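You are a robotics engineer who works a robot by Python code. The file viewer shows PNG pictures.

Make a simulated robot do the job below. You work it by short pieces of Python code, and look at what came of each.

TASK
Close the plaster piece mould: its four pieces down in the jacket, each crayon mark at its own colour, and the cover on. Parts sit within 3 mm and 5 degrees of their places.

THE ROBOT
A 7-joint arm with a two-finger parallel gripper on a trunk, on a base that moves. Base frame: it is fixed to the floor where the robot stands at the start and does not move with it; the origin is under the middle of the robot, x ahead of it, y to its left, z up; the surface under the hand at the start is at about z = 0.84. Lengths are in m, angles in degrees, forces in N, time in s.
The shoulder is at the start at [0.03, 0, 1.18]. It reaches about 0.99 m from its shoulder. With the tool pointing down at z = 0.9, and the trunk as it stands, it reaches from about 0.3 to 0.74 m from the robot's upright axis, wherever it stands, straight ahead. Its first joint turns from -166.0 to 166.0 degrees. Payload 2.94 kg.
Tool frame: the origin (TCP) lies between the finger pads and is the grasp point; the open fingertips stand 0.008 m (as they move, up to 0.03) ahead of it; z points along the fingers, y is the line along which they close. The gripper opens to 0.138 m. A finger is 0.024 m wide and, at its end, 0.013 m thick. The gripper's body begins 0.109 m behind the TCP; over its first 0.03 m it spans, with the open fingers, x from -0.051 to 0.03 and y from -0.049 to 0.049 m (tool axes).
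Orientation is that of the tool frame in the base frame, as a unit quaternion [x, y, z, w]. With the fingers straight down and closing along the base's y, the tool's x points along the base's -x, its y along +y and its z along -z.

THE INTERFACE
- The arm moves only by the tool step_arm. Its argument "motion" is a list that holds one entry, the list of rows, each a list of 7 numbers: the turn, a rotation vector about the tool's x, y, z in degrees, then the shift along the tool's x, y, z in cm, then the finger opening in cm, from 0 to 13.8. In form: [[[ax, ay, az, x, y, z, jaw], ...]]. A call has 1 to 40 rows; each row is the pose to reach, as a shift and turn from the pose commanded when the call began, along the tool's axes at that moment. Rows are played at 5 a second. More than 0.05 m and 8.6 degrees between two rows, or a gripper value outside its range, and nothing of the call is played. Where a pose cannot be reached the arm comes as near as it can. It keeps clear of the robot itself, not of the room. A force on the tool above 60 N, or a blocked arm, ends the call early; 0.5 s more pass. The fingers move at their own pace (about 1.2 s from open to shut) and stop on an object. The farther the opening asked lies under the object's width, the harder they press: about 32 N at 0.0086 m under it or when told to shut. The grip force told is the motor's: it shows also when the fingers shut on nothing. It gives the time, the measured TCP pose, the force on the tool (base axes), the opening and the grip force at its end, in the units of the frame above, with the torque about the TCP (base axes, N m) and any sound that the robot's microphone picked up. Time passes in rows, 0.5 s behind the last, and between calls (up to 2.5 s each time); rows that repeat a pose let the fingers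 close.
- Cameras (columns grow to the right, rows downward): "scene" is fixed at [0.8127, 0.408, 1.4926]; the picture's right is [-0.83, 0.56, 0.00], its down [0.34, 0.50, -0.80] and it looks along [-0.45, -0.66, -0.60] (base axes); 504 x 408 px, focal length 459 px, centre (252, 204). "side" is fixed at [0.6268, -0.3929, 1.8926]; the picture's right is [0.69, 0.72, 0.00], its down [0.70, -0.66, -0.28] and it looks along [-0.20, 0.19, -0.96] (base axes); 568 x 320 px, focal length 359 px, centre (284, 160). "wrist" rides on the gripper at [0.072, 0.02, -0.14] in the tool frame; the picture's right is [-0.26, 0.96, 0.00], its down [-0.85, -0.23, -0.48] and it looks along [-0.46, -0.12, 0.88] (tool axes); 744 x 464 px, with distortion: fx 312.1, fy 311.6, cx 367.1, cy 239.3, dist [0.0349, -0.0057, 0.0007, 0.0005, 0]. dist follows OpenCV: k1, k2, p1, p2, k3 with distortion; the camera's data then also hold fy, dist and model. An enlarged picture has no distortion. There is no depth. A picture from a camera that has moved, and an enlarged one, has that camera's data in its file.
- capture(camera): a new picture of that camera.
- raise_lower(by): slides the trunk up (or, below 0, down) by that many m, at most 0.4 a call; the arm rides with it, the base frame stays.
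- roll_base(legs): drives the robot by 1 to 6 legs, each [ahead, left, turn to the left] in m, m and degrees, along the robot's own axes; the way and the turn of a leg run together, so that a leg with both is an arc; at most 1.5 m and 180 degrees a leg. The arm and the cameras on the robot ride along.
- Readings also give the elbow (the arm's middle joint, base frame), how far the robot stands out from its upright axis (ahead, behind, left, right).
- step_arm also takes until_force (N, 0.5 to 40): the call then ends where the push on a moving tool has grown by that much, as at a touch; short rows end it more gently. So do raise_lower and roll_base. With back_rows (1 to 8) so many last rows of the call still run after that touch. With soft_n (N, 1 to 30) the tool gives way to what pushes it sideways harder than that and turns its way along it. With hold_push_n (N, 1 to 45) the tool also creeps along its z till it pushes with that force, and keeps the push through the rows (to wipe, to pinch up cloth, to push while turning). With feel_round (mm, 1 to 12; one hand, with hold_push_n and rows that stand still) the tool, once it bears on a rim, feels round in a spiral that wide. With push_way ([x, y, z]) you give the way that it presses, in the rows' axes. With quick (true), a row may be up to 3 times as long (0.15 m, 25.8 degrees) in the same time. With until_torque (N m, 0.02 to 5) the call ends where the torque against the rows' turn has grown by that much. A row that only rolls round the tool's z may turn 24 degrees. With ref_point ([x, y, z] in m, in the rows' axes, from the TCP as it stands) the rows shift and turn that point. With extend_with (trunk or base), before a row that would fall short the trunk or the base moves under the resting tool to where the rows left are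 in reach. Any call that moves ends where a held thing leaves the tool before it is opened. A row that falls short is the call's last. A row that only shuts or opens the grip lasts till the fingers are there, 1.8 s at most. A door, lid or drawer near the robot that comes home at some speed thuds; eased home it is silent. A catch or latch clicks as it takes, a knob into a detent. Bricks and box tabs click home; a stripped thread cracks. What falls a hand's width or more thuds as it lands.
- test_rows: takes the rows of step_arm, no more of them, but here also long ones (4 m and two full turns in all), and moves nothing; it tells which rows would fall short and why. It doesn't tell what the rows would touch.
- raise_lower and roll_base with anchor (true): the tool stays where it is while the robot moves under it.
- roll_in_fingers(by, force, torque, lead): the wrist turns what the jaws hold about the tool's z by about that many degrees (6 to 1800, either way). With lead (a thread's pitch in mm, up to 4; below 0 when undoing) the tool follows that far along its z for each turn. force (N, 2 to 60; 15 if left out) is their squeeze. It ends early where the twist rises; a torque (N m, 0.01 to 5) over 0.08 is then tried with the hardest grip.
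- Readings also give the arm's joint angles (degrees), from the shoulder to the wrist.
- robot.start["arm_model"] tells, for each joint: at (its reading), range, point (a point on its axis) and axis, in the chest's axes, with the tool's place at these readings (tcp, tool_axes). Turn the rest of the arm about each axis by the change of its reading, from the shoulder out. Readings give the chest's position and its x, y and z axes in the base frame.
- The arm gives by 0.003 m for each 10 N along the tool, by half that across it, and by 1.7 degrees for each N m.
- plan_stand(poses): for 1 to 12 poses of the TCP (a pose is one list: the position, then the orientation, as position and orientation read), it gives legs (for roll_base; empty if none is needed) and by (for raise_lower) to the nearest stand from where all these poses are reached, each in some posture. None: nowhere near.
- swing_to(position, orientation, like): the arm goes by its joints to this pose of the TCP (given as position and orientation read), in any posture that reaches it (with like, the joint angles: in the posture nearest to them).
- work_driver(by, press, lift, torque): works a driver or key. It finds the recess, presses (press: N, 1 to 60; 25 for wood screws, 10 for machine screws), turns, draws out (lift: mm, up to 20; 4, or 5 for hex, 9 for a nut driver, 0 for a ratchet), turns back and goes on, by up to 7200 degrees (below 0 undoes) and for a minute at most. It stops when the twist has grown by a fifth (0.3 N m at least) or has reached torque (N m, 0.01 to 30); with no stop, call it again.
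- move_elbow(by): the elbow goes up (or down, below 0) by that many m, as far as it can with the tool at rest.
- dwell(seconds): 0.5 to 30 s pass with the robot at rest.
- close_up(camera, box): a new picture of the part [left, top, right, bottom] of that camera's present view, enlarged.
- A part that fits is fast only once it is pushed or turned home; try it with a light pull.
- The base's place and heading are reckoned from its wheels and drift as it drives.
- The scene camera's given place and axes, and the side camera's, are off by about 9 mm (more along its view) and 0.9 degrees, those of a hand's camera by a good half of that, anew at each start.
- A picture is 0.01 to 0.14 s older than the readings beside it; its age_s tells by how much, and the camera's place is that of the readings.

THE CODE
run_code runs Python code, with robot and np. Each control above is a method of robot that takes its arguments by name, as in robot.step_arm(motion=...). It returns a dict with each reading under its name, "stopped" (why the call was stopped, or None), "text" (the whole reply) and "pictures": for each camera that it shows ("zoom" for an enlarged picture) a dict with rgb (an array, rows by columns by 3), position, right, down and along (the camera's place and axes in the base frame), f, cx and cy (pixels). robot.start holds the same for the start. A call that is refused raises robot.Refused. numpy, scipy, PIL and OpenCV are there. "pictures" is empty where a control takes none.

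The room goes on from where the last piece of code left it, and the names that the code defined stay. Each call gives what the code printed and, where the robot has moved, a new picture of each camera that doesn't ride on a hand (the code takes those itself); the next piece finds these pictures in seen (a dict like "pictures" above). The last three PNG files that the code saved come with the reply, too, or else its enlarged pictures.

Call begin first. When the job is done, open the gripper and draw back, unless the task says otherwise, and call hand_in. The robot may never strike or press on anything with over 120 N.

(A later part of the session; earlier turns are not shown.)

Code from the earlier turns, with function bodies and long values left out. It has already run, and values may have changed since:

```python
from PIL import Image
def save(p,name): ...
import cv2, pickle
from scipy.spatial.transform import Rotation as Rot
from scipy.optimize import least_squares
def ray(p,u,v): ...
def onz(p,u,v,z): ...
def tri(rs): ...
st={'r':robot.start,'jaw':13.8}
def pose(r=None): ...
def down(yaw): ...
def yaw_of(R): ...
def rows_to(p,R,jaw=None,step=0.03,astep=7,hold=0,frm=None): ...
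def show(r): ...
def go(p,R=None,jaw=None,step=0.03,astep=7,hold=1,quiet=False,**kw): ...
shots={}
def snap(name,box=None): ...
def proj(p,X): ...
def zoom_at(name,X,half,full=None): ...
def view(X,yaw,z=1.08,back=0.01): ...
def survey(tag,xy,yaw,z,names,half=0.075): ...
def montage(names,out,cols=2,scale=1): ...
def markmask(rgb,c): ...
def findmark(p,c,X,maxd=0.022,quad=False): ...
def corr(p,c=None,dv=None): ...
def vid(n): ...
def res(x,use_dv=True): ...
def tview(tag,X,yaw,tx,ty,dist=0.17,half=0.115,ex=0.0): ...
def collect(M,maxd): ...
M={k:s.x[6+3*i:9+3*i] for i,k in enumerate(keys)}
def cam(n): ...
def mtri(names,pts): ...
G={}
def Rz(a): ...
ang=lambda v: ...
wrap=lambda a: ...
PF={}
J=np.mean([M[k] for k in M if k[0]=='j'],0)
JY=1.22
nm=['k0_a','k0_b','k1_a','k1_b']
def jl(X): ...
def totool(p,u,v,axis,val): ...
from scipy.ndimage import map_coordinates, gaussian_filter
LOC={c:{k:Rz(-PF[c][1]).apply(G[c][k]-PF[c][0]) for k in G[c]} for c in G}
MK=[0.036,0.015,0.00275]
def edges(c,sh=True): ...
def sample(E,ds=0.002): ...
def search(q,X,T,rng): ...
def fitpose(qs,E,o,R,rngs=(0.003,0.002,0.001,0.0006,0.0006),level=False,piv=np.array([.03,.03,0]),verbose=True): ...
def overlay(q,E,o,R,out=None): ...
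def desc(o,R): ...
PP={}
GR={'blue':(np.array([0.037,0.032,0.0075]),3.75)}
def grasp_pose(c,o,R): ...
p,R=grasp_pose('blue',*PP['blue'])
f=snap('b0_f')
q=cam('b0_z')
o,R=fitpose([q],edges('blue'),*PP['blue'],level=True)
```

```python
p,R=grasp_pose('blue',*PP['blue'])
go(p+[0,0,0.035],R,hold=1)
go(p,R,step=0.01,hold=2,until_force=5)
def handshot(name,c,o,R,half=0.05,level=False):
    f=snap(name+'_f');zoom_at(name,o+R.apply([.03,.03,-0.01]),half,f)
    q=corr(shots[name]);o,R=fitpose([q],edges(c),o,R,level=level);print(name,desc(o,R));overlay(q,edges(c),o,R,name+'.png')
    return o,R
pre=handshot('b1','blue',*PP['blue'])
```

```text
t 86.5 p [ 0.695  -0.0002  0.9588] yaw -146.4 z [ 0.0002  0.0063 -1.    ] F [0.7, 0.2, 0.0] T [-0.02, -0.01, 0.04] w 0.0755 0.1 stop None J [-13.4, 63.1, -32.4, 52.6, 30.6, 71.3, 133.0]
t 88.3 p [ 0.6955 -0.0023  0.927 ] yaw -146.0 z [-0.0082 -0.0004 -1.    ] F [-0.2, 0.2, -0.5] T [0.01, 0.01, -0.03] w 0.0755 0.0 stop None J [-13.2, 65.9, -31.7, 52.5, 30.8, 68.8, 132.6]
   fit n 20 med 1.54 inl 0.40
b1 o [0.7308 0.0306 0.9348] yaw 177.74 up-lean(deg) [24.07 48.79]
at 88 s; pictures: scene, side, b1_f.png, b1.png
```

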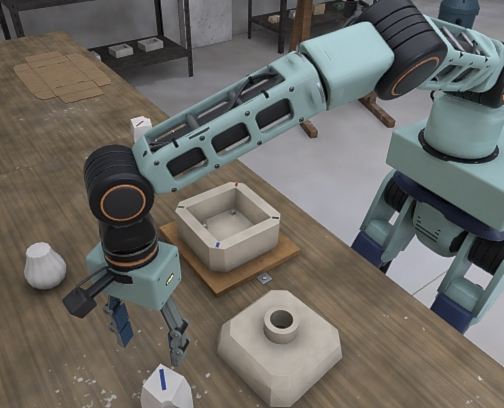

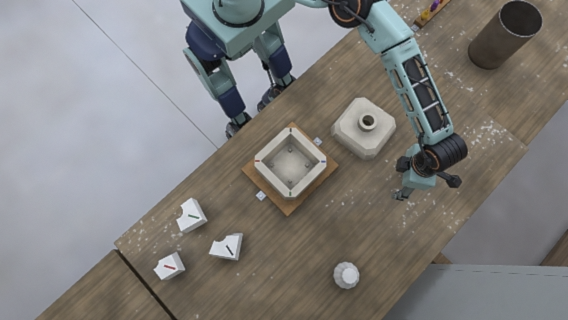

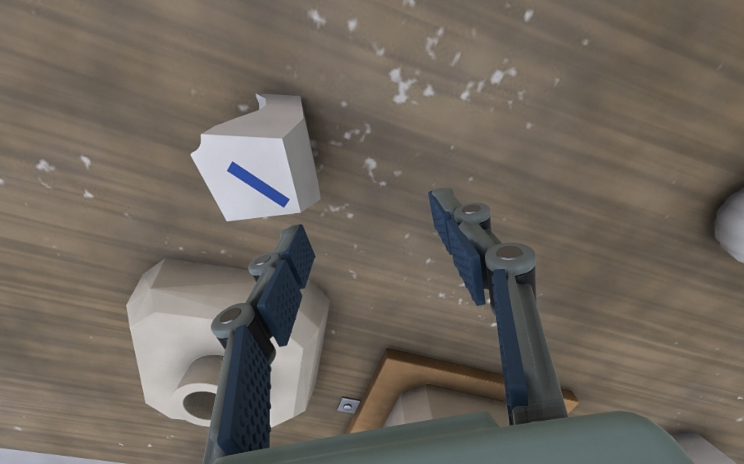

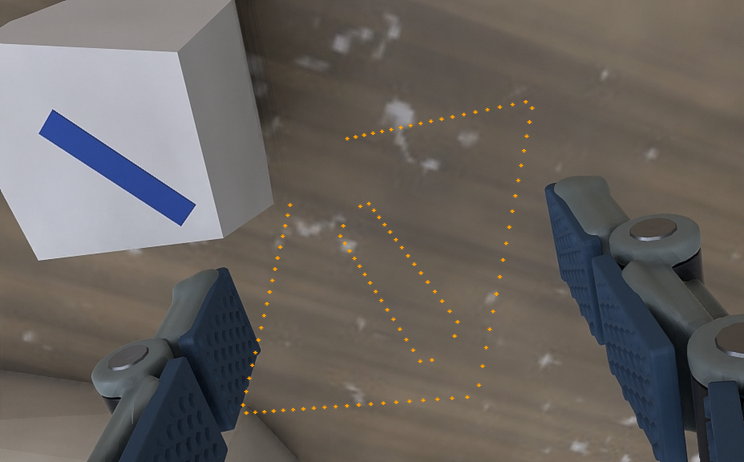

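```python
print(st['r']['text'])
q=corr(shots['b1']);print(onz(q,118,167,0.918)-M['blue'])
p0,R=pose()
go(p0+[0,0,0.08],R,step=0.02,hold=2)
f=snap('b2_f')
Xb=onz(q,118,167,0.918)
zoom_at('b2_z',Xb-[0,0,0.01],0.06,f)
q=corr(shots['b2_z']);uv=findmark(q,'blue',Xb,0.05);X=onz(q,*uv,0.918);print(X)
o,R=fitpose([q],edges('blue'),PP['blue'][0]+np.r_[(X-M['blue'])[:2],0],PP['blue'][1],level=True,rngs=(.005,.004,.003,.002,.001,.0006));print(desc(o,R));overlay(q,edges('blue'),o,R,'a.png');
```

```text
time: 88.3
position: [0.6955, -0.0023, 0.927]
orientation: [0.956, 0.292, -0.004, -0.001]
ft_force: [-0.2, 0.2, -0.5]
mean force: [0.14, -0.17, -0.28]
wrist_torque: [0.01, 0.01, -0.03]
grip_width: 0.0755
gripper_force: 0.0
joint angles: [-13.2, 65.9, -31.7, 52.5, 30.8, 68.8, 132.6]
elbow: [0.3648, 0.0603, 1.2976]
joints allow a turn about the tool's z of: [40.0, -330.0]
trunk travel left (down, up): [-0.4, 0.054]
robot x, y, heading: [0.0025, -0.0017, -0.0]
stands out: [0.788, 0.283, 0.283, 0.283]
chest position: [-0.0002, -0.0006, 1.1805]
chest axes: [[1.0, 0.0, 0.0001], [0.0, 1.0, 0.0], [-0.0001, 0.0, 1.0]]
[0.0083 0.0646 0.001 ]
t 89.9 p [ 0.6942 -0.0013  1.0078] yaw -146.0 z [-0.0057 -0.0018 -1.    ] F [0.9, 0.0, -0.8] T [0.0, 0.03, 0.03] w 0.0755 0.0 stop None J [-13.9, 60.9, -35.1, 49.9, 30.9, 76.8, 133.0]
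[0.7058 0.062  0.918 ]
   fit n 110 med 0.21 inl 0.98
o [0.7223 0.1093 0.9189] yaw -153.88 up-lean(deg) [-0.  0.]
at 90 s; pictures: scene, side, b2_f.png, b2_z.png, a.png
```

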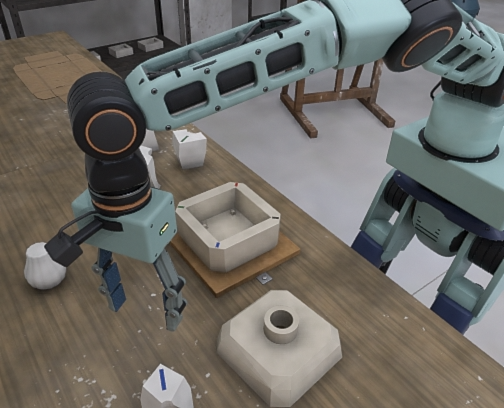

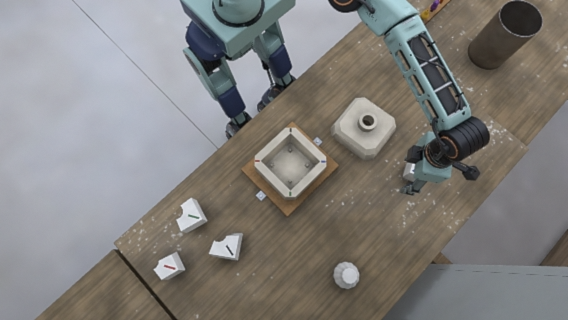

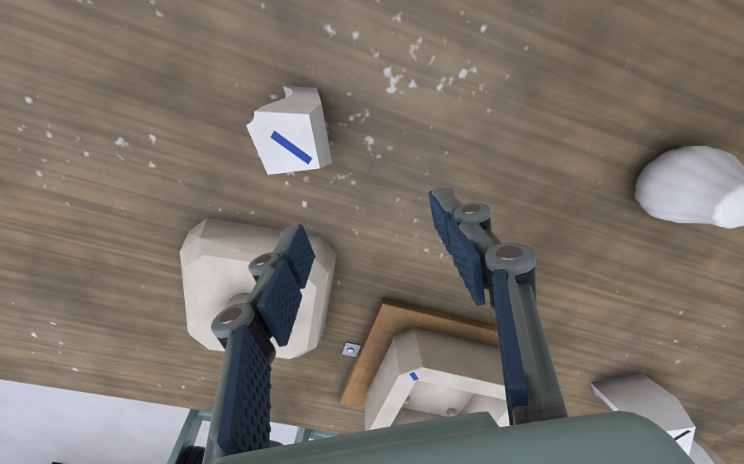

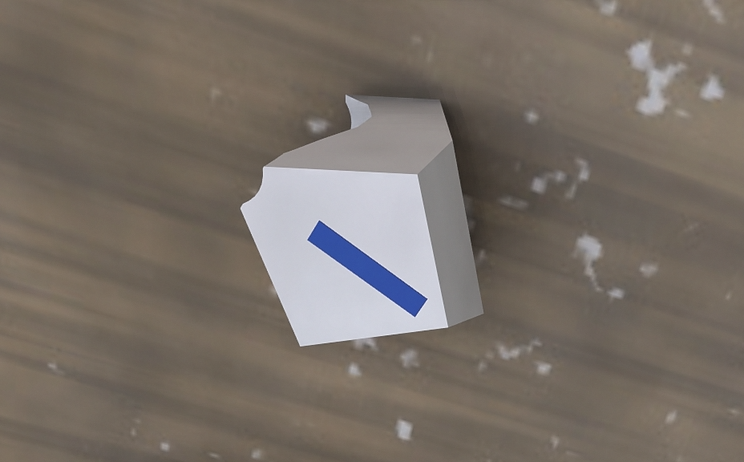

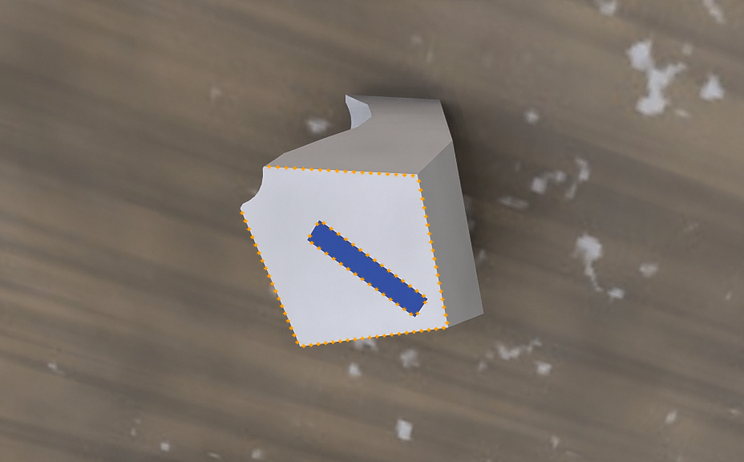

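```python
o[2]=0.918;PP['blue']=(o,R)
p,Rt=grasp_pose('blue',*PP['blue']);print(p,yaw_of(Rt))
go(p+[0,0,0.075],Rt,hold=1)
go(p+[0,0,0.035],Rt,hold=2)
o,R=handshot('b3','blue',*PP['blue'],level=True)
if np.linalg.norm(o-PP['blue'][0])<0.003:
    go(p,Rt,step=0.01,hold=2,until_force=5)
    pre=handshot('b4','blue',*PP['blue'])
```

```text
[0.7032 0.0643 0.9255] -150.12649488990897
t 91.1 p [0.7021 0.0653 0.9997] yaw -150.1 z [ 0.0039  0.001  -1.    ] F [-0.5, -0.3, -0.1] T [-0.02, -0.01, -0.03] w 0.0755 0.0 stop None J [-18.3, 63.5, -35.0, 45.6, 31.7, 77.6, 143.6]
t 92.0 p [0.7043 0.0628 0.9596] yaw -150.1 z [ 0.0039  0.001  -1.    ] F [0.2, -0.8, -0.4] T [-0.04, 0.03, 0.02] w 0.0755 0.1 stop None J [-18.2, 66.0, -34.0, 47.2, 32.3, 73.6, 143.0]
   fit n 110 med 0.22 inl 0.96
b3 o [0.7219 0.1092 0.9177] yaw -153.86 up-lean(deg) [-0.  0.]
t 94.1 p [0.7021 0.0647 0.9267] yaw -150.2 z [-0.0023 -0.0068 -1.    ] F [-0.2, 0.0, -0.9] T [-0.04, 0.03, 0.01] w 0.0755 0.0 stop None J [-18.4, 68.6, -33.4, 47.9, 32.5, 70.7, 143.0]
   fit n 110 med 0.22 inl 0.98
b4 o [0.7218 0.1101 0.916 ] yaw -153.58 up-lean(deg) [0.04 0.9 ]
at 94 s; pictures: scene, side, b3.png, b4_f.png, b4.png
```

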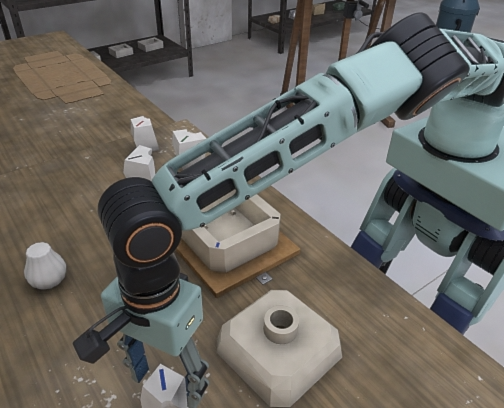

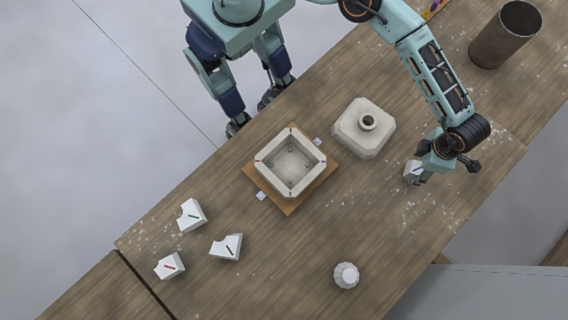

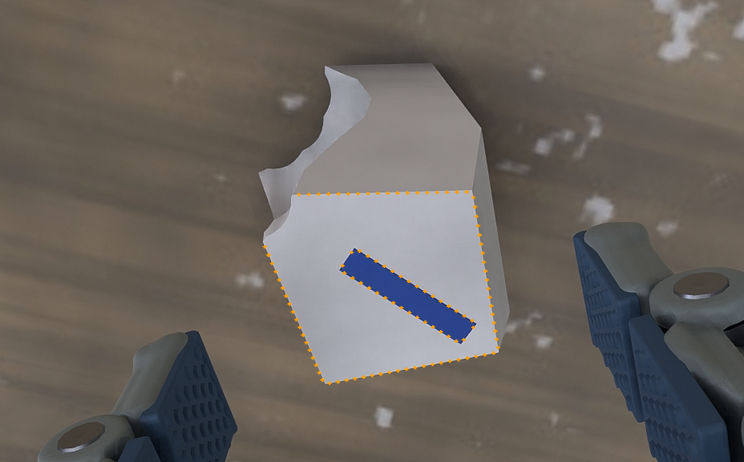

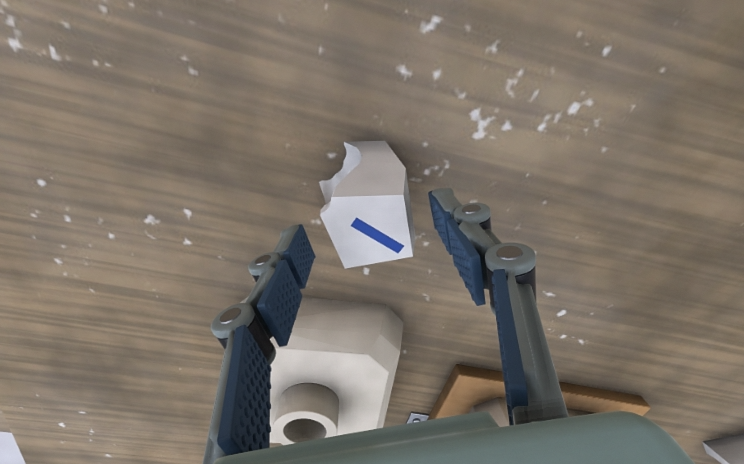

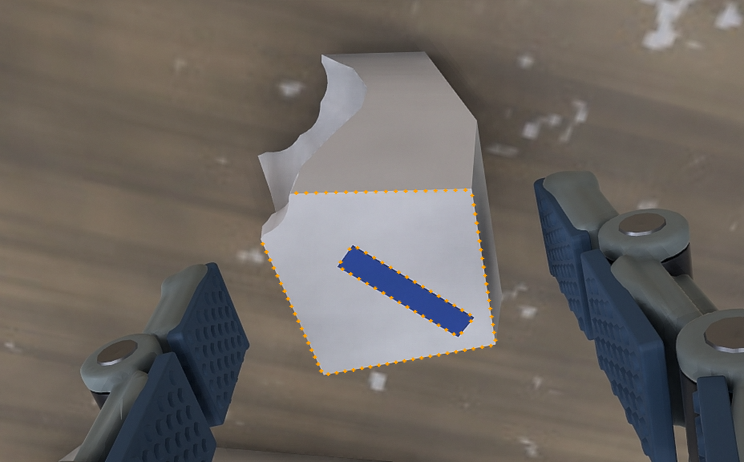

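```python
def jaws(to,n=5,hold=3,**kw):
    j0=st['jaw'];rows=[[0,0,0,0,0,0,float(j)] for j in np.linspace(j0,to,n+1)[1:]]+[[0,0,0,0,0,0,float(to)]]*hold
    r=robot.step_arm(motion=[rows],**kw);st['r']=r;st['jaw']=to;show(r);return r
jaws(4.1,n=7)
g1=handshot('b5','blue',*pre)
def rel(o,R):
    P,T=pose();return T.inv().apply(o-P),T.inv()*R
def unrel(l,L):
    P,T=pose();return P+T.apply(l),T*L
H=rel(*g1)
def move(d,jaw=None,step=0.01,hold=2,**kw):
    P,T=pose();return go(P+np.array(d),T,jaw=jaw,step=step,hold=hold,**kw)
r=move([0,0,0.02],step=0.005,hold=3);print(r['mean force'])
g2=handshot('b6','blue',*unrel(*H))
```

```text
t 96.9 p [0.702  0.0646 0.927 ] yaw -150.1 z [-0.0082 -0.0001 -1.    ] F [-0.6, -0.6, 0.1] T [0.01, 0.0, 0.01] w 0.0497 29.9 stop None J [-18.0, 68.8, -33.2, 47.1, 32.6, 71.4, 143.1]
   fit n 110 med 0.23 inl 0.98
b5 o [0.7197 0.1107 0.9173] yaw -153.20 up-lean(deg) [-0.06  0.87]
t 98.6 p [0.7023 0.0656 0.9463] yaw -150.1 z [-0.0082 -0.0001 -1.    ] F [0.4, -0.1, -2.0] T [0.01, -0.01, 0.0] w 0.0497 30.3 stop None J [-18.0, 67.3, -33.5, 46.8, 32.1, 73.2, 143.3]
[-0.32, -0.38, -1.92]
   fit n 110 med 0.23 inl 0.97
b6 o [0.7189 0.1104 0.9373] yaw -153.07 up-lean(deg) [0.08 0.88]
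at 99 s; pictures: scene, side, b5.png, b6_f.png, b6.png
```

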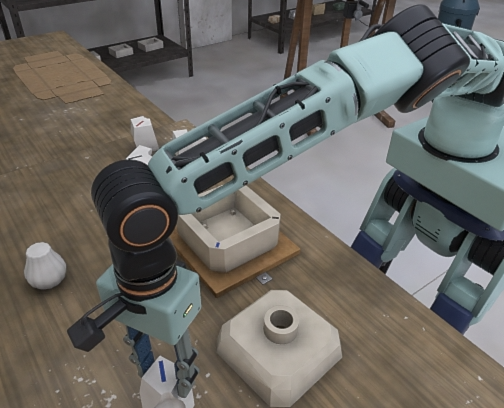

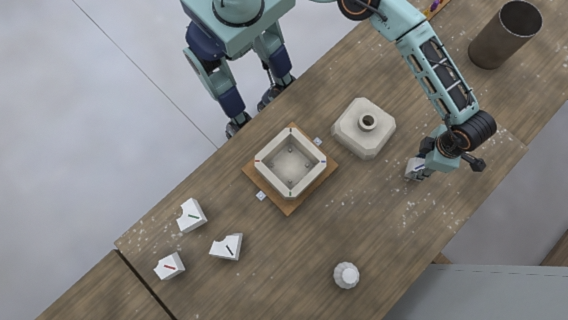

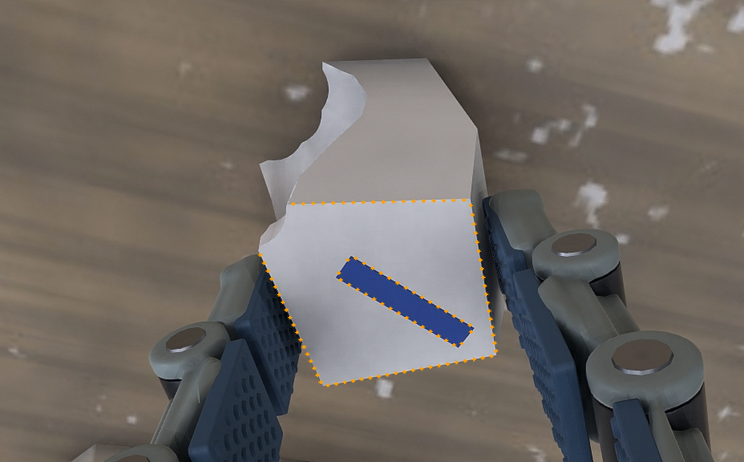

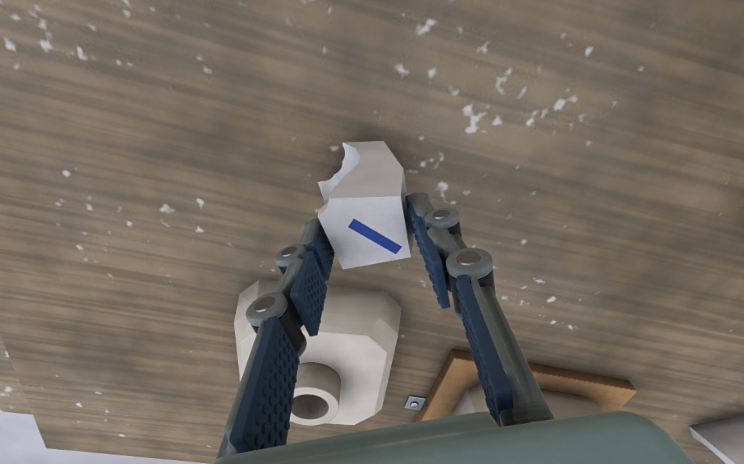

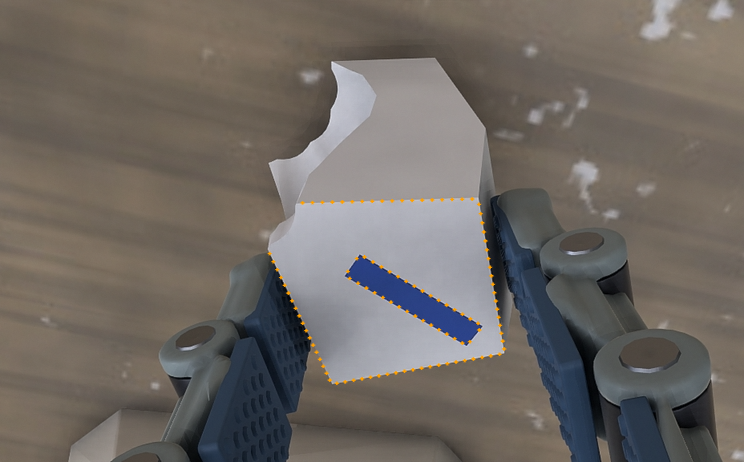

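```python
def setbias(true,fit):
    global BIAS
    # level, at true height; keep the fitted in-plane place of the top's middle
    piv=np.array([.03,.03,0]); o,R=fit
    Rt=Rz(ang(R.apply([1,0,0]))); ot=true[0]+true[1].apply(piv)-Rt.apply(piv)
    BIAS=(R.inv().apply(ot-o),R.inv()*Rt)
def unb(f): return f[0]+f[1].apply(BIAS[0]),f[1]*BIAS[1]
setbias(PP['blue'],pre);print(BIAS[0],desc(*unb(g2)))
H=rel(*g2);HT_=rel(*unb(g2))
TY={'blue':0,'black':90,'red':180,'green':-90}
ZT=0.9535
def target(c,d=(0,0,0)):
    R=Rz(JY+TY[c]);o=np.array([J[0],J[1],ZT])+R.apply(d)
    T=R*HT_[1].inv();return o-T.apply(HT_[0]),T
move([-0.01,0,0.125],step=0.02,hold=0)
p,T=target('blue',(-0.004,-0.004,0.09));print(p,yaw_of(T))
go(p+[0,0,0.02],T,step=0.02,astep=6,hold=1)
go(p-[0,0,0.02],T,hold=3)
def jacket(name):
    f=snap(name+'_f');zoom_at(name,J,0.11,f);q=corr(shots[name]);out={}
    for k in ('jred','jblack','jblue','jgreen'):
        uv=findmark(q,k[1:],M[k],0.02)
        if uv is not None: out[k]=onz(q,*uv,0.9201);print(k,((out[k]-M[k])*1000).round(1))
    return out
g=handshot('b7','blue',*unrel(*H));print(desc(*unb(g)))
jacket('b7j');
```

```text
[0.     0.0008 0.002 ] o [0.7193 0.1097 0.9393] yaw -153.07 up-lean(deg) [ 0.05 -0.02]
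t 100.5 p [0.691  0.065  1.0716] yaw -150.1 z [-0.0082 -0.0001 -1.    ] F [-0.7, 0.5, -2.7] T [-0.01, 0.0, -0.02] w 0.0497 29.9 stop None J [-17.7, 58.7, -34.9, 42.3, 29.3, 85.4, 145.2]
[ 0.4735 -0.1572  1.0505] 4.197555571626388
t 106.3 p [ 0.4736 -0.1556  1.0714] yaw 3.9 z [ 0.0083 -0.0077 -0.9999] F [0.9, 0.3, -2.3] T [0.03, -0.05, 0.01] w 0.0497 30.4 stop None J [8.7, 20.7, -12.9, 103.2, 5.1, 56.1, -27.6]
t 107.3 p [ 0.4736 -0.158   1.0298] yaw 4.2 z [ 0.006   0.0002 -1.    ] F [0.1, -0.1, -2.8] T [-0.01, -0.01, 0.0] w 0.0497 30.2 stop None J [9.8, 24.2, -12.1, 105.7, 6.5, 50.4, -29.2]
   fit n 110 med 0.20 inl 1.00
b7 o [ 0.437  -0.1899  1.0201] yaw 1.26 up-lean(deg) [-0.33 -0.91]
o [ 0.437  -0.1892  1.0221] yaw 1.26 up-lean(deg) [ 0.09 -0.12]
jred [ 0.8 -0.6 -0.1]
jblack [ 0.9 -0.2  0.1]
jgreen [ 1.3 -0.7  0.1]
at 107 s; pictures: scene, side, b7.png, b7j_f.png, b7j.png
```

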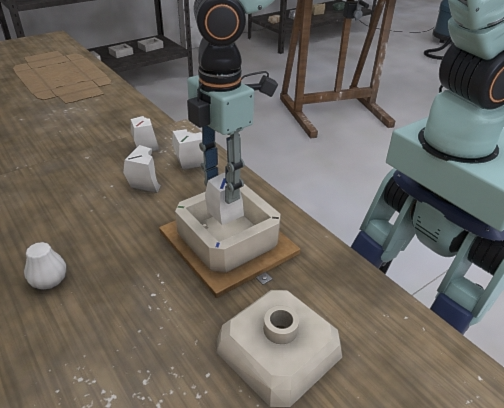

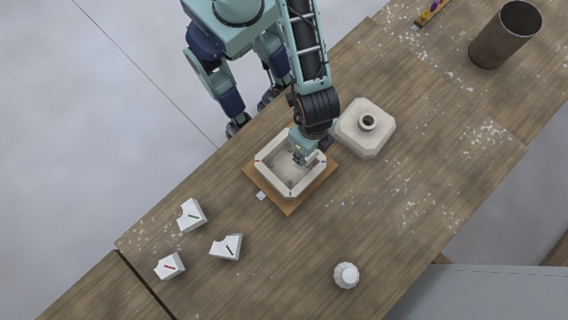

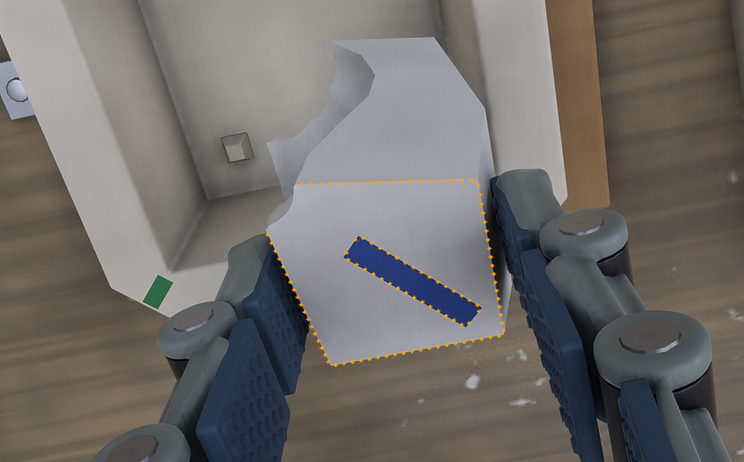

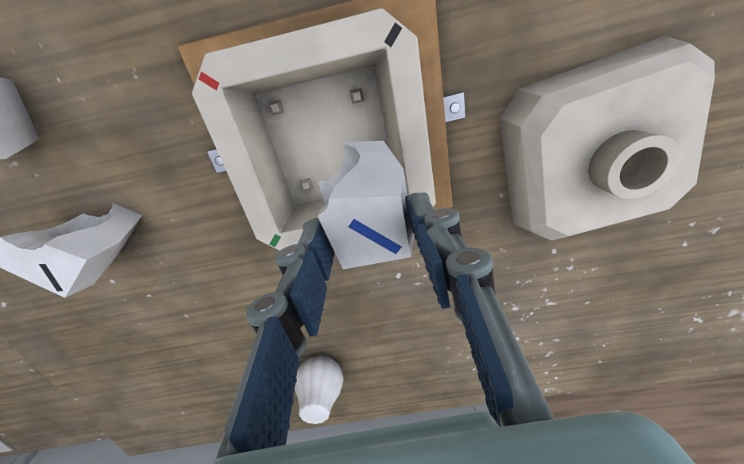

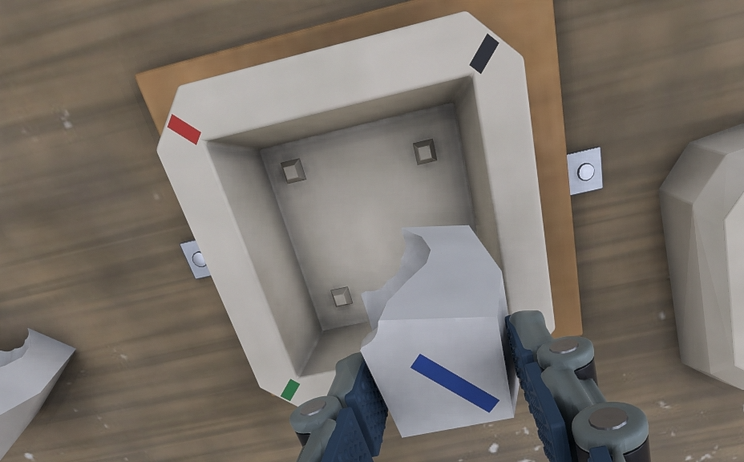

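```python
def where(c):
    o,R=unrel(*HT_);Rj=Rz(JY+TY[c]);Jc=np.array([J[0],J[1],ZT])
    for nme,l in (('top',[.03,.03,0]),('bottom',[.035,.035,-.078])):
        print('   ',nme,(Rj.inv().apply(o+R.apply(l)-Jc)-l).round(4)*1000,end='')
    print('  rot',(Rj.inv()*R).as_rotvec(degrees=True).round(2))
go(*target('blue',(-0.001,-0.001,0.03)),step=0.01,hold=1,until_force=4);where('blue')
r=go(*target('blue',(0,0,0.011)),step=0.005,hold=3,until_force=4);where('blue');print(r.get('mean force'))
```

```text
t 109.3 p [ 0.4764 -0.1541  0.9898] yaw 4.2 z [ 0.006   0.0002 -1.    ] F [0.7, -0.1, -1.6] T [0.02, -0.03, -0.01] w 0.0497 30.2 stop None J [10.0, 28.1, -11.2, 107.1, 7.6, 45.1, -29.4]
    top [-1.1 -1.  29.3]    bottom [-1.2 -0.7 29.3]  rot [0.18 0.05 0.05]
t 110.9 p [ 0.4785 -0.153   0.9713] yaw 4.2 z [ 0.0122 -0.0056 -0.9999] F [-0.7, 0.1, -1.8] T [-0.03, -0.02, 0.04] w 0.0497 30.1 stop None J [10.1, 29.8, -10.8, 107.9, 8.0, 42.1, -29.5]
    top [ 1.1  0.  10.8]    bottom [ 1.5 -0.2 10.8]  rot [-0.16 -0.3   0.05]
[0.03, -0.13, -2.71]
at 111 s; pictures: scene, side
```

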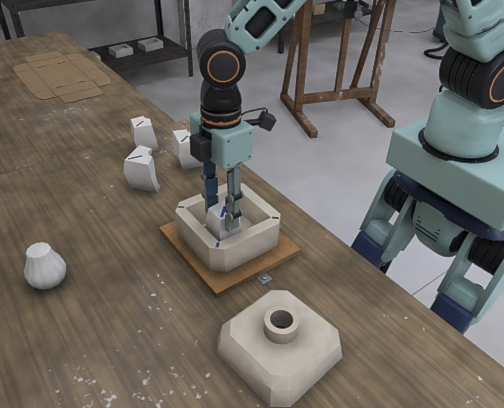

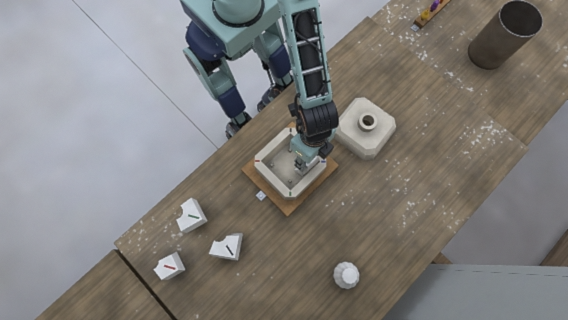

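```python
r=go(*target('blue',(0,0,0.006)),step=0.002,hold=2,until_force=4);where('blue');print(r.get('mean force'))
if not r['stopped']:
    r=go(*target('blue',(0,0,-0.003)),step=0.001,hold=2,until_force=4);where('blue');print(r['text'])
r=robot.dwell(seconds=1);st['r']=r;print(r.get('mean force'),r['ft_force'])
g=handshot('b8','blue',*unrel(*H));print(desc(*unb(g)))
```

```text
t 112.1 p [ 0.4762 -0.152   0.9675] yaw 4.1 z [ 0.0061 -0.0018 -1.    ] F [-0.8, 0.6, -0.6] T [-0.01, -0.01, 0.03] w 0.0497 30.7 stop None J [10.3, 30.5, -10.7, 107.7, 8.1, 42.3, -29.7]
    top [-1.2  1.1  7. ]    bottom [-1.3  1.2  7. ]  rot [ 0.06  0.04 -0.07]
[-0.47, -0.08, 0.09]
t 113.4 p [ 0.4761 -0.152   0.9675] yaw 4.2 z [ 0.006   0.0002 -1.    ] F [-1.3, 0.3, 0.5] T [-0.03, -0.02, 0.0] w 0.0497 30.2 stop stopped in row 4: the force on the tool changed by as much as was asked; the commanded pose now lies on the row's line, as far along as the tool got J [10.4, 30.4, -10.6, 107.7, 8.1, 42.2, -29.8]
    top [-1.3  1.1  7. ]    bottom [-1.4  1.4  7. ]  rot [0.18 0.05 0.05]
time: 113.4
position: [0.4761, -0.152, 0.9675]
orientation: [-0.037, 0.999, 0.0, 0.003]
ft_force: [-1.3, 0.3, 0.5]
wrist_torque: [-0.03, -0.02, 0.0]
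grip_width: 0.0497
gripper_force: 30.2
joint angles: [10.4, 30.4, -10.6, 107.7, 8.1, 42.2, -29.8]
elbow: [0.2364, -0.0458, 1.475]
joints allow a turn about the tool's z of: [240.0, -200.0]
trunk travel left (down, up): [-0.402, 0.052]
robot x, y, heading: [0.0025, -0.0017, -0.0]
stands out: [0.528, 0.283, 0.283, 0.283]
chest position: [0.0001, -0.0008, 1.1812]
chest axes: [[1.0, 0.0, 0.0], [0.0, 1.0, 0.0], [0.0, 0.0, 1.0]]
stopped in row 4: the force on the tool changed by as much as was asked; the commanded pose now lies on the row's line, as far along as the tool got
[-0.06, 0.12, -0.03] [0.3, -0.1, 0.0]
   fit n 110 med 0.24 inl 0.97
b8 o [ 0.4404 -0.1852  0.958 ] yaw 1.25 up-lean(deg) [-0.06 -1.04]
o [ 0.4404 -0.1844  0.96  ] yaw 1.25 up-lean(deg) [ 0.36 -0.24]
at 114 s; pictures: scene, side, b8_f.png, b8.png
```

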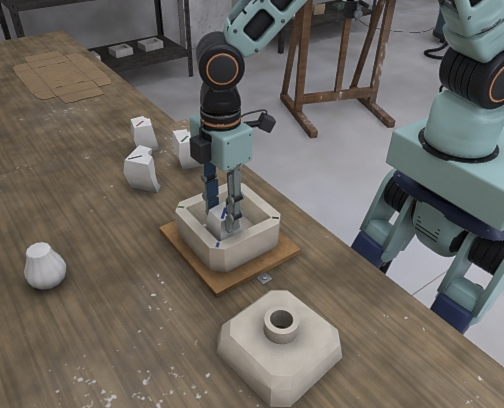

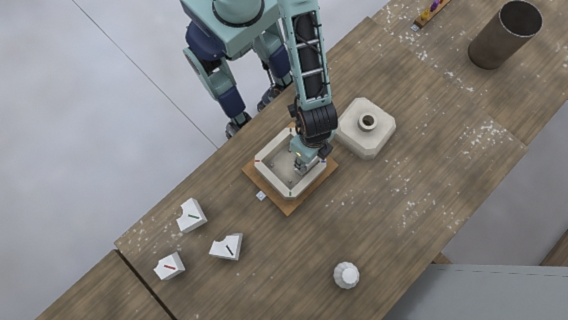

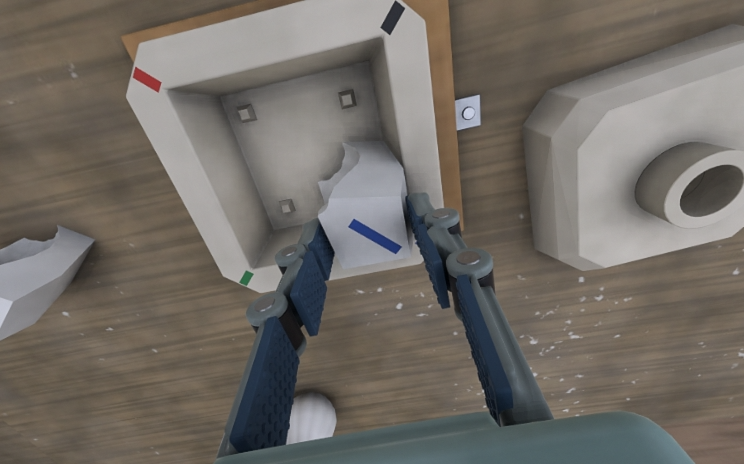

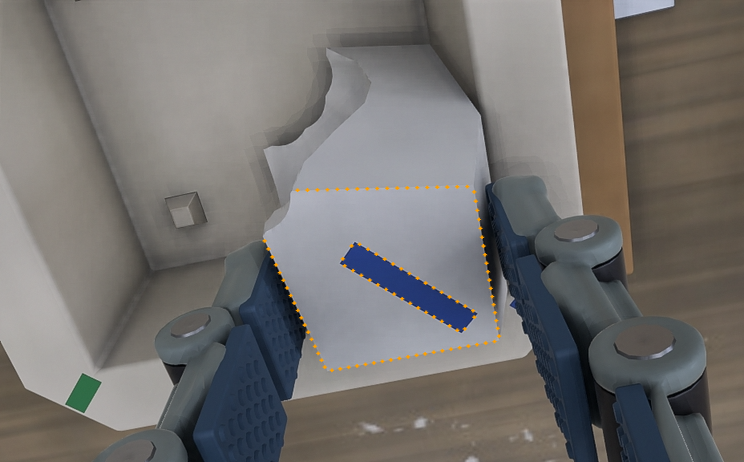

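```python
jm=jacket('b8j')
r=go(*target('blue',(0.001,-0.0005,0.009)),step=0.002,hold=3);where('blue');print(r.get('mean force'))
g=handshot('b9','blue',*unrel(*H));print(desc(*unb(g)));jm=jacket('b9j')
```

```text
jred [ 0.9 -0.3 -0.1]
jblack [ 0.9 -0.2  0.1]
jgreen [0.9 0.  0.1]
t 115.4 p [ 0.4792 -0.1539  0.9703] yaw 4.1 z [ 0.0043 -0.0079 -1.    ] F [0.1, -0.8, -1.9] T [-0.01, -0.01, -0.01] w 0.0497 30.3 stop None J [10.0, 30.6, -11.0, 107.0, 7.6, 42.8, -29.2]
    top [ 1.7 -0.9  9.8]    bottom [ 1.5 -1.3  9.8]  rot [-0.28  0.15 -0.07]
[-0.3, -0.08, -1.87]
   fit n 62 med 0.19 inl 0.84
b9 o [ 0.454  -0.1831  0.9637] yaw -3.71 up-lean(deg) [15.66  4.45]
o [ 0.4546 -0.1821  0.9655] yaw -3.76 up-lean(deg) [16.11  5.2 ]
jred [-0.   0.6 -0.1]
jgreen [-0.1  0.8  0.1]
at 115 s; pictures: scene, side, b9.png, b9j_f.png, b9j.png
```

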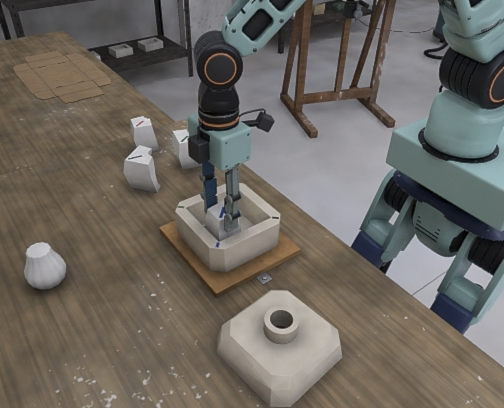

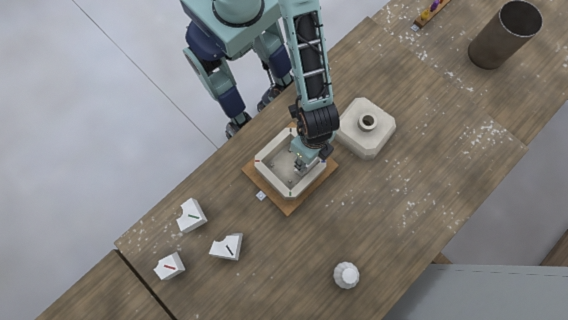

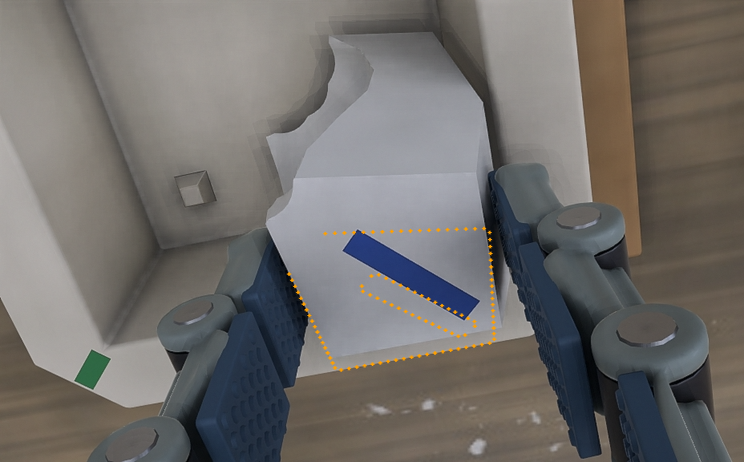

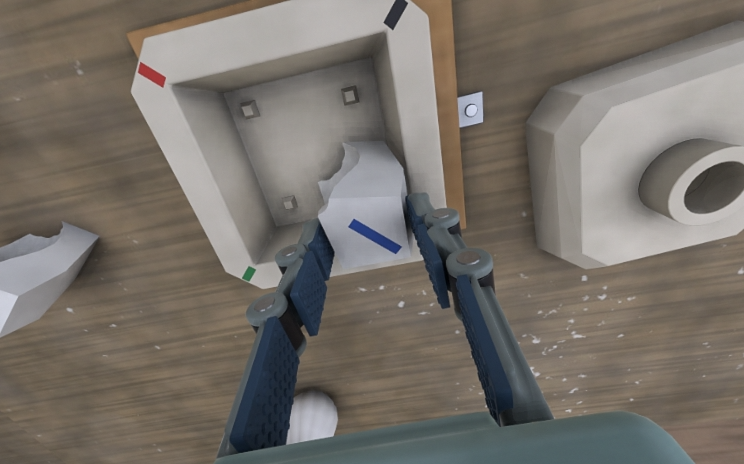

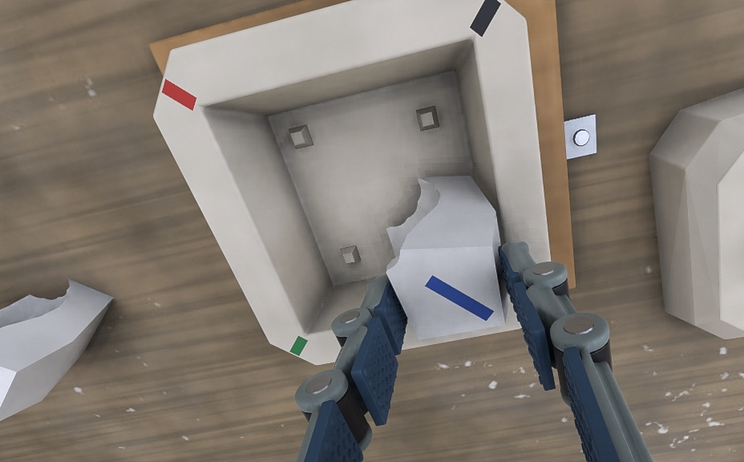

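```python
r=move([0,0.0005,-0.013],step=0.001,hold=2,until_force=5);where('blue');print(r.get('mean force'))
r=robot.dwell(seconds=1);st['r']=r;print(r.get('mean force'));where('blue')
```

```text
t 118.2 p [ 0.479  -0.1534  0.9624] yaw 4.2 z [ 0.0041 -0.0019 -1.    ] F [0.3, 0.3, -0.4] T [0.02, 0.01, -0.01] w 0.0497 30.3 stop stopped in row 11: the force on the tool changed by as much as was asked; the commanded pose now lies on the row's line, as far along as the tool got J [10.3, 31.4, -10.6, 107.2, 8.1, 41.9, -29.5]
    top [ 1.5 -0.3  1.9]    bottom [ 1.3 -0.3  1.9]  rot [0.06 0.16 0.05]
None
[1.29, 1.03, 0.37]
    top [ 1.3 -0.7  2. ]    bottom [ 1.3 -0.5  2. ]  rot [0.18 0.05 0.05]
at 119 s; pictures: scene, side
```

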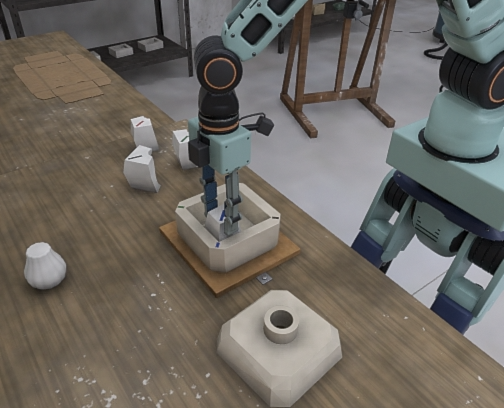

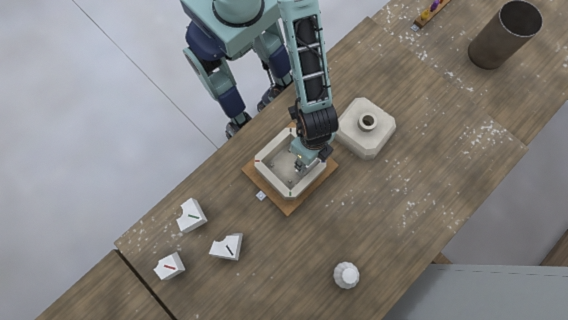

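```python
jaws(6.4,n=6,hold=2)
move([0,0,0.04],step=0.008,hold=0)
go([0.46,-0.175,1.04],down(0),jaw=9,hold=3)
def seatinfo(c,o,R):
    Rj=Rz(JY+TY[c]);Jc=np.array([J[0],J[1],ZT]);l=np.array([.03,.03,0])
    print(c,'off mm',((Rj.inv().apply(o+R.apply(l)-Jc)-l)*1000).round(1),'rot',(Rj.inv()*R).as_rotvec(degrees=True).round(2))
def inspect(tag,cs,yaws=(0,-100),z=1.05):
    qs=[]
    for i,y in enumerate(yaws):
        go([J[0],J[1],z],down(y),hold=3,quiet=True)
        f=snap(f'{tag}{i}_f');zoom_at(f'{tag}{i}',np.array([J[0],J[1],0.935]),0.095,f)
        q=corr(shots[f'{tag}{i}']);qs.append(q)
        for k in ('jred','jblack','jblue','jgreen'):
            uv=findmark(q,k[1:],M[k],0.006)
            if uv is not None: print(k,((onz(q,*uv,0.9201)-M[k])*1000).round(1)[:2],end=' ')
        print()
    out={}
    for c in cs:
        o,R=fitpose(qs,edges(c),np.array([J[0],J[1],ZT]),Rz(JY+TY[c]));seatinfo(c,o,R);out[c]=(o,R)
    Image.fromarray(np.hstack([overlay(q,edges(cs[-1]),o,R) for q in qs])).save(tag+'.png')
    return out
S1=inspect('i1',['blue'])
```

```text
t 121.5 p [ 0.4803 -0.1539  0.9622] yaw 4.0 z [ 0.0064 -0.0118 -0.9999] F [-0.8, 0.4, 0.3] T [0.06, 0.0, -0.03] w 0.0637 0.0 stop None J [10.1, 31.3, -10.8, 107.4, 7.8, 41.5, -29.3]
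t 122.9 p [ 0.4792 -0.1538  1.0011] yaw 4.0 z [ 0.0064 -0.0118 -0.9999] F [1.1, -0.3, 0.1] T [-0.02, 0.01, -0.02] w 0.0637 0.0 stop None J [9.6, 27.3, -11.4, 106.0, 6.6, 46.8, -28.4]
t 123.9 p [ 0.4602 -0.1753  1.0417] yaw -0.0 z [ 0.004  0.004 -1.   ] F [0.6, 0.3, 0.1] T [0.0, -0.03, 0.0] w 0.0897 0.0 stop None J [11.7, 22.7, -13.1, 105.9, 6.7, 52.0, -28.0]
jred [0.8 0.7] jblack [0.8 0.6] jgreen [0.5 0.9] 
jred [-0.1 -1.2] jblack [-0.2 -0.9] 
   fit n 203 med 0.26 inl 0.78
blue off mm [ 0.5 -0.4 -0.4] rot [-0.32 -0.64  0.66]
at 129 s; pictures: scene, side, i11_f.png, i11.png, i1.png
```

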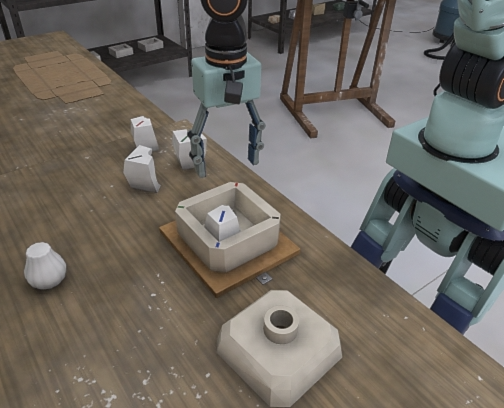

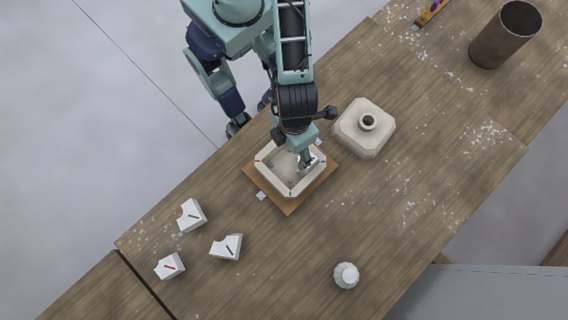

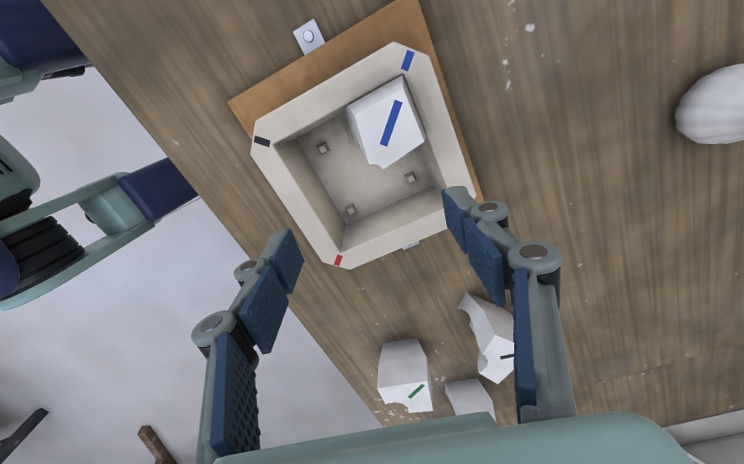

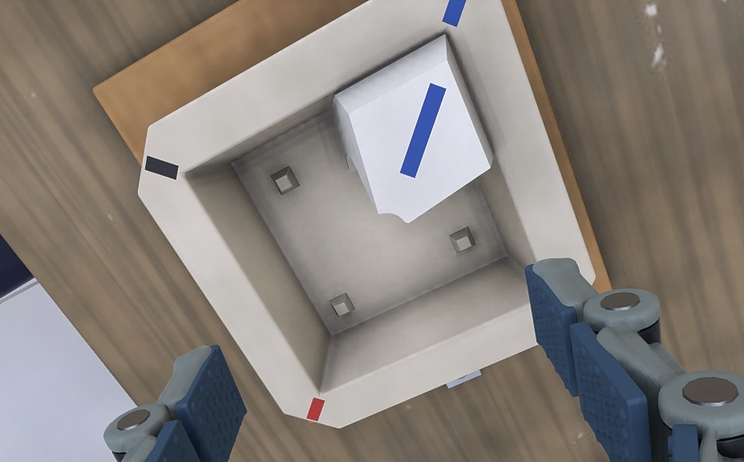

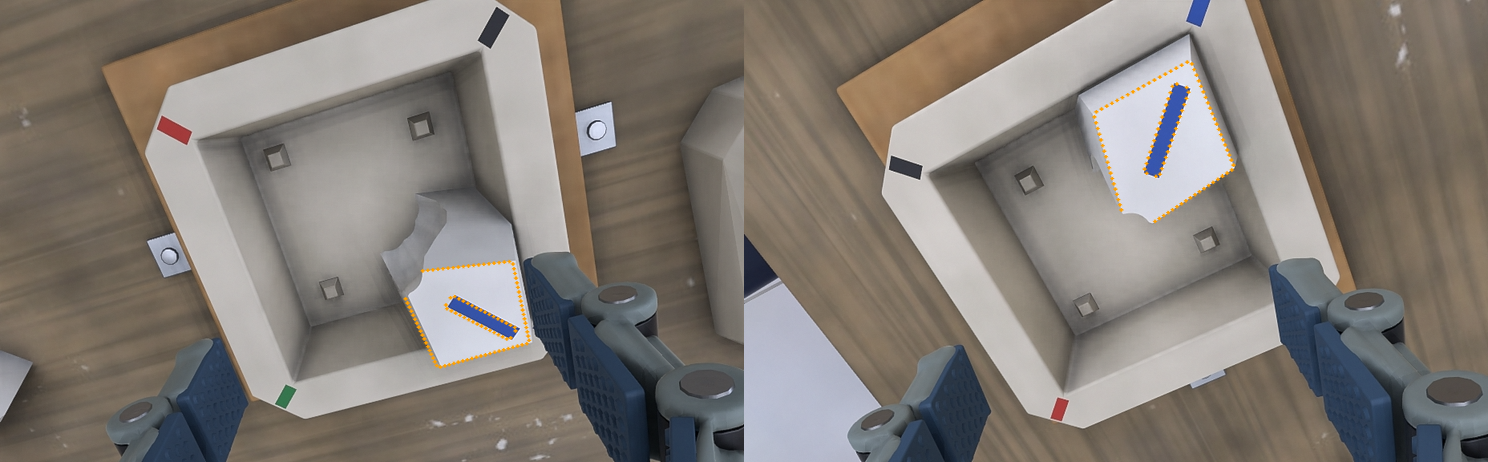

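```python
GR['black']=(np.array([0.0254,0.037,0.0075]),-90+5.75)
def locate(c,name,maxd=0.1):
    o,R=PP[c];Xm=o+R.apply([MK[0],MK[0],0])
    f=snap(name+'_f');q=corr(f);uv=findmark(q,c,Xm,maxd);X=onz(q,*uv,0.918)
    print('mark moved by',((X-Xm)*1000).round(1))
    o=o+np.r_[(X-Xm)[:2],0]
    zoom_at(name,o+R.apply([.025,.025,-0.01]),0.055,f);q=corr(shots[name])
    o,R=fitpose([q],edges(c),o,R,level=True);print(desc(o,R));overlay(q,edges(c),o,R,name+'.png')
    return o,R
p,Rt=grasp_pose('black',*PP['black']);print(p,yaw_of(Rt))
go(p+[0,0,0.12],Rt,jaw=8.8,hold=0)
go(p+[0,0,0.075],Rt,hold=2)
l1=locate('black','k1')
go(p+[0,0,0.04],Rt,step=0.015,hold=3)
l2=locate('black','k2')
```

```text
[ 0.5037 -0.4631  0.9253] -136.7506225780745
t 131.0 p [ 0.5043 -0.462   1.0429] yaw -136.5 z [-0.0022  0.0056 -1.    ] F [-0.1, 0.1, -0.8] T [0.0, 0.0, 0.01] w 0.0884 0.0 stop None J [31.0, 58.9, -34.9, 47.1, 29.8, 81.1, 80.4]
t 132.0 p [ 0.5048 -0.4626  1.0018] yaw -137.0 z [-0.0023 -0.0052 -1.    ] F [-0.4, -0.2, 0.4] T [-0.01, 0.0, 0.01] w 0.0884 0.0 stop None J [29.9, 60.2, -34.4, 51.9, 30.2, 74.8, 79.7]
mark moved by [ 1.1 -0.3  0.2]
   fit n 134 med 0.19 inl 1.00
o [ 0.4593 -0.4654  0.9185] yaw -52.63 up-lean(deg) [0. 0.]
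t 133.2 p [ 0.504  -0.4647  0.9658] yaw -136.5 z [ 0.0019  0.0007 -1.    ] F [0.5, 0.3, -0.8] T [0.01, 0.01, 0.01] w 0.0884 0.0 stop None J [30.5, 62.5, -33.2, 53.2, 31.0, 71.4, 78.4]
mark moved by [ 2.3 -0.   0.2]
   fit n 134 med 0.17 inl 1.00
o [ 0.4606 -0.4652  0.9186] yaw -52.46 up-lean(deg) [0. 0.]
at 133 s; pictures: scene, side, k1.png, k2_f.png, k2.png
```

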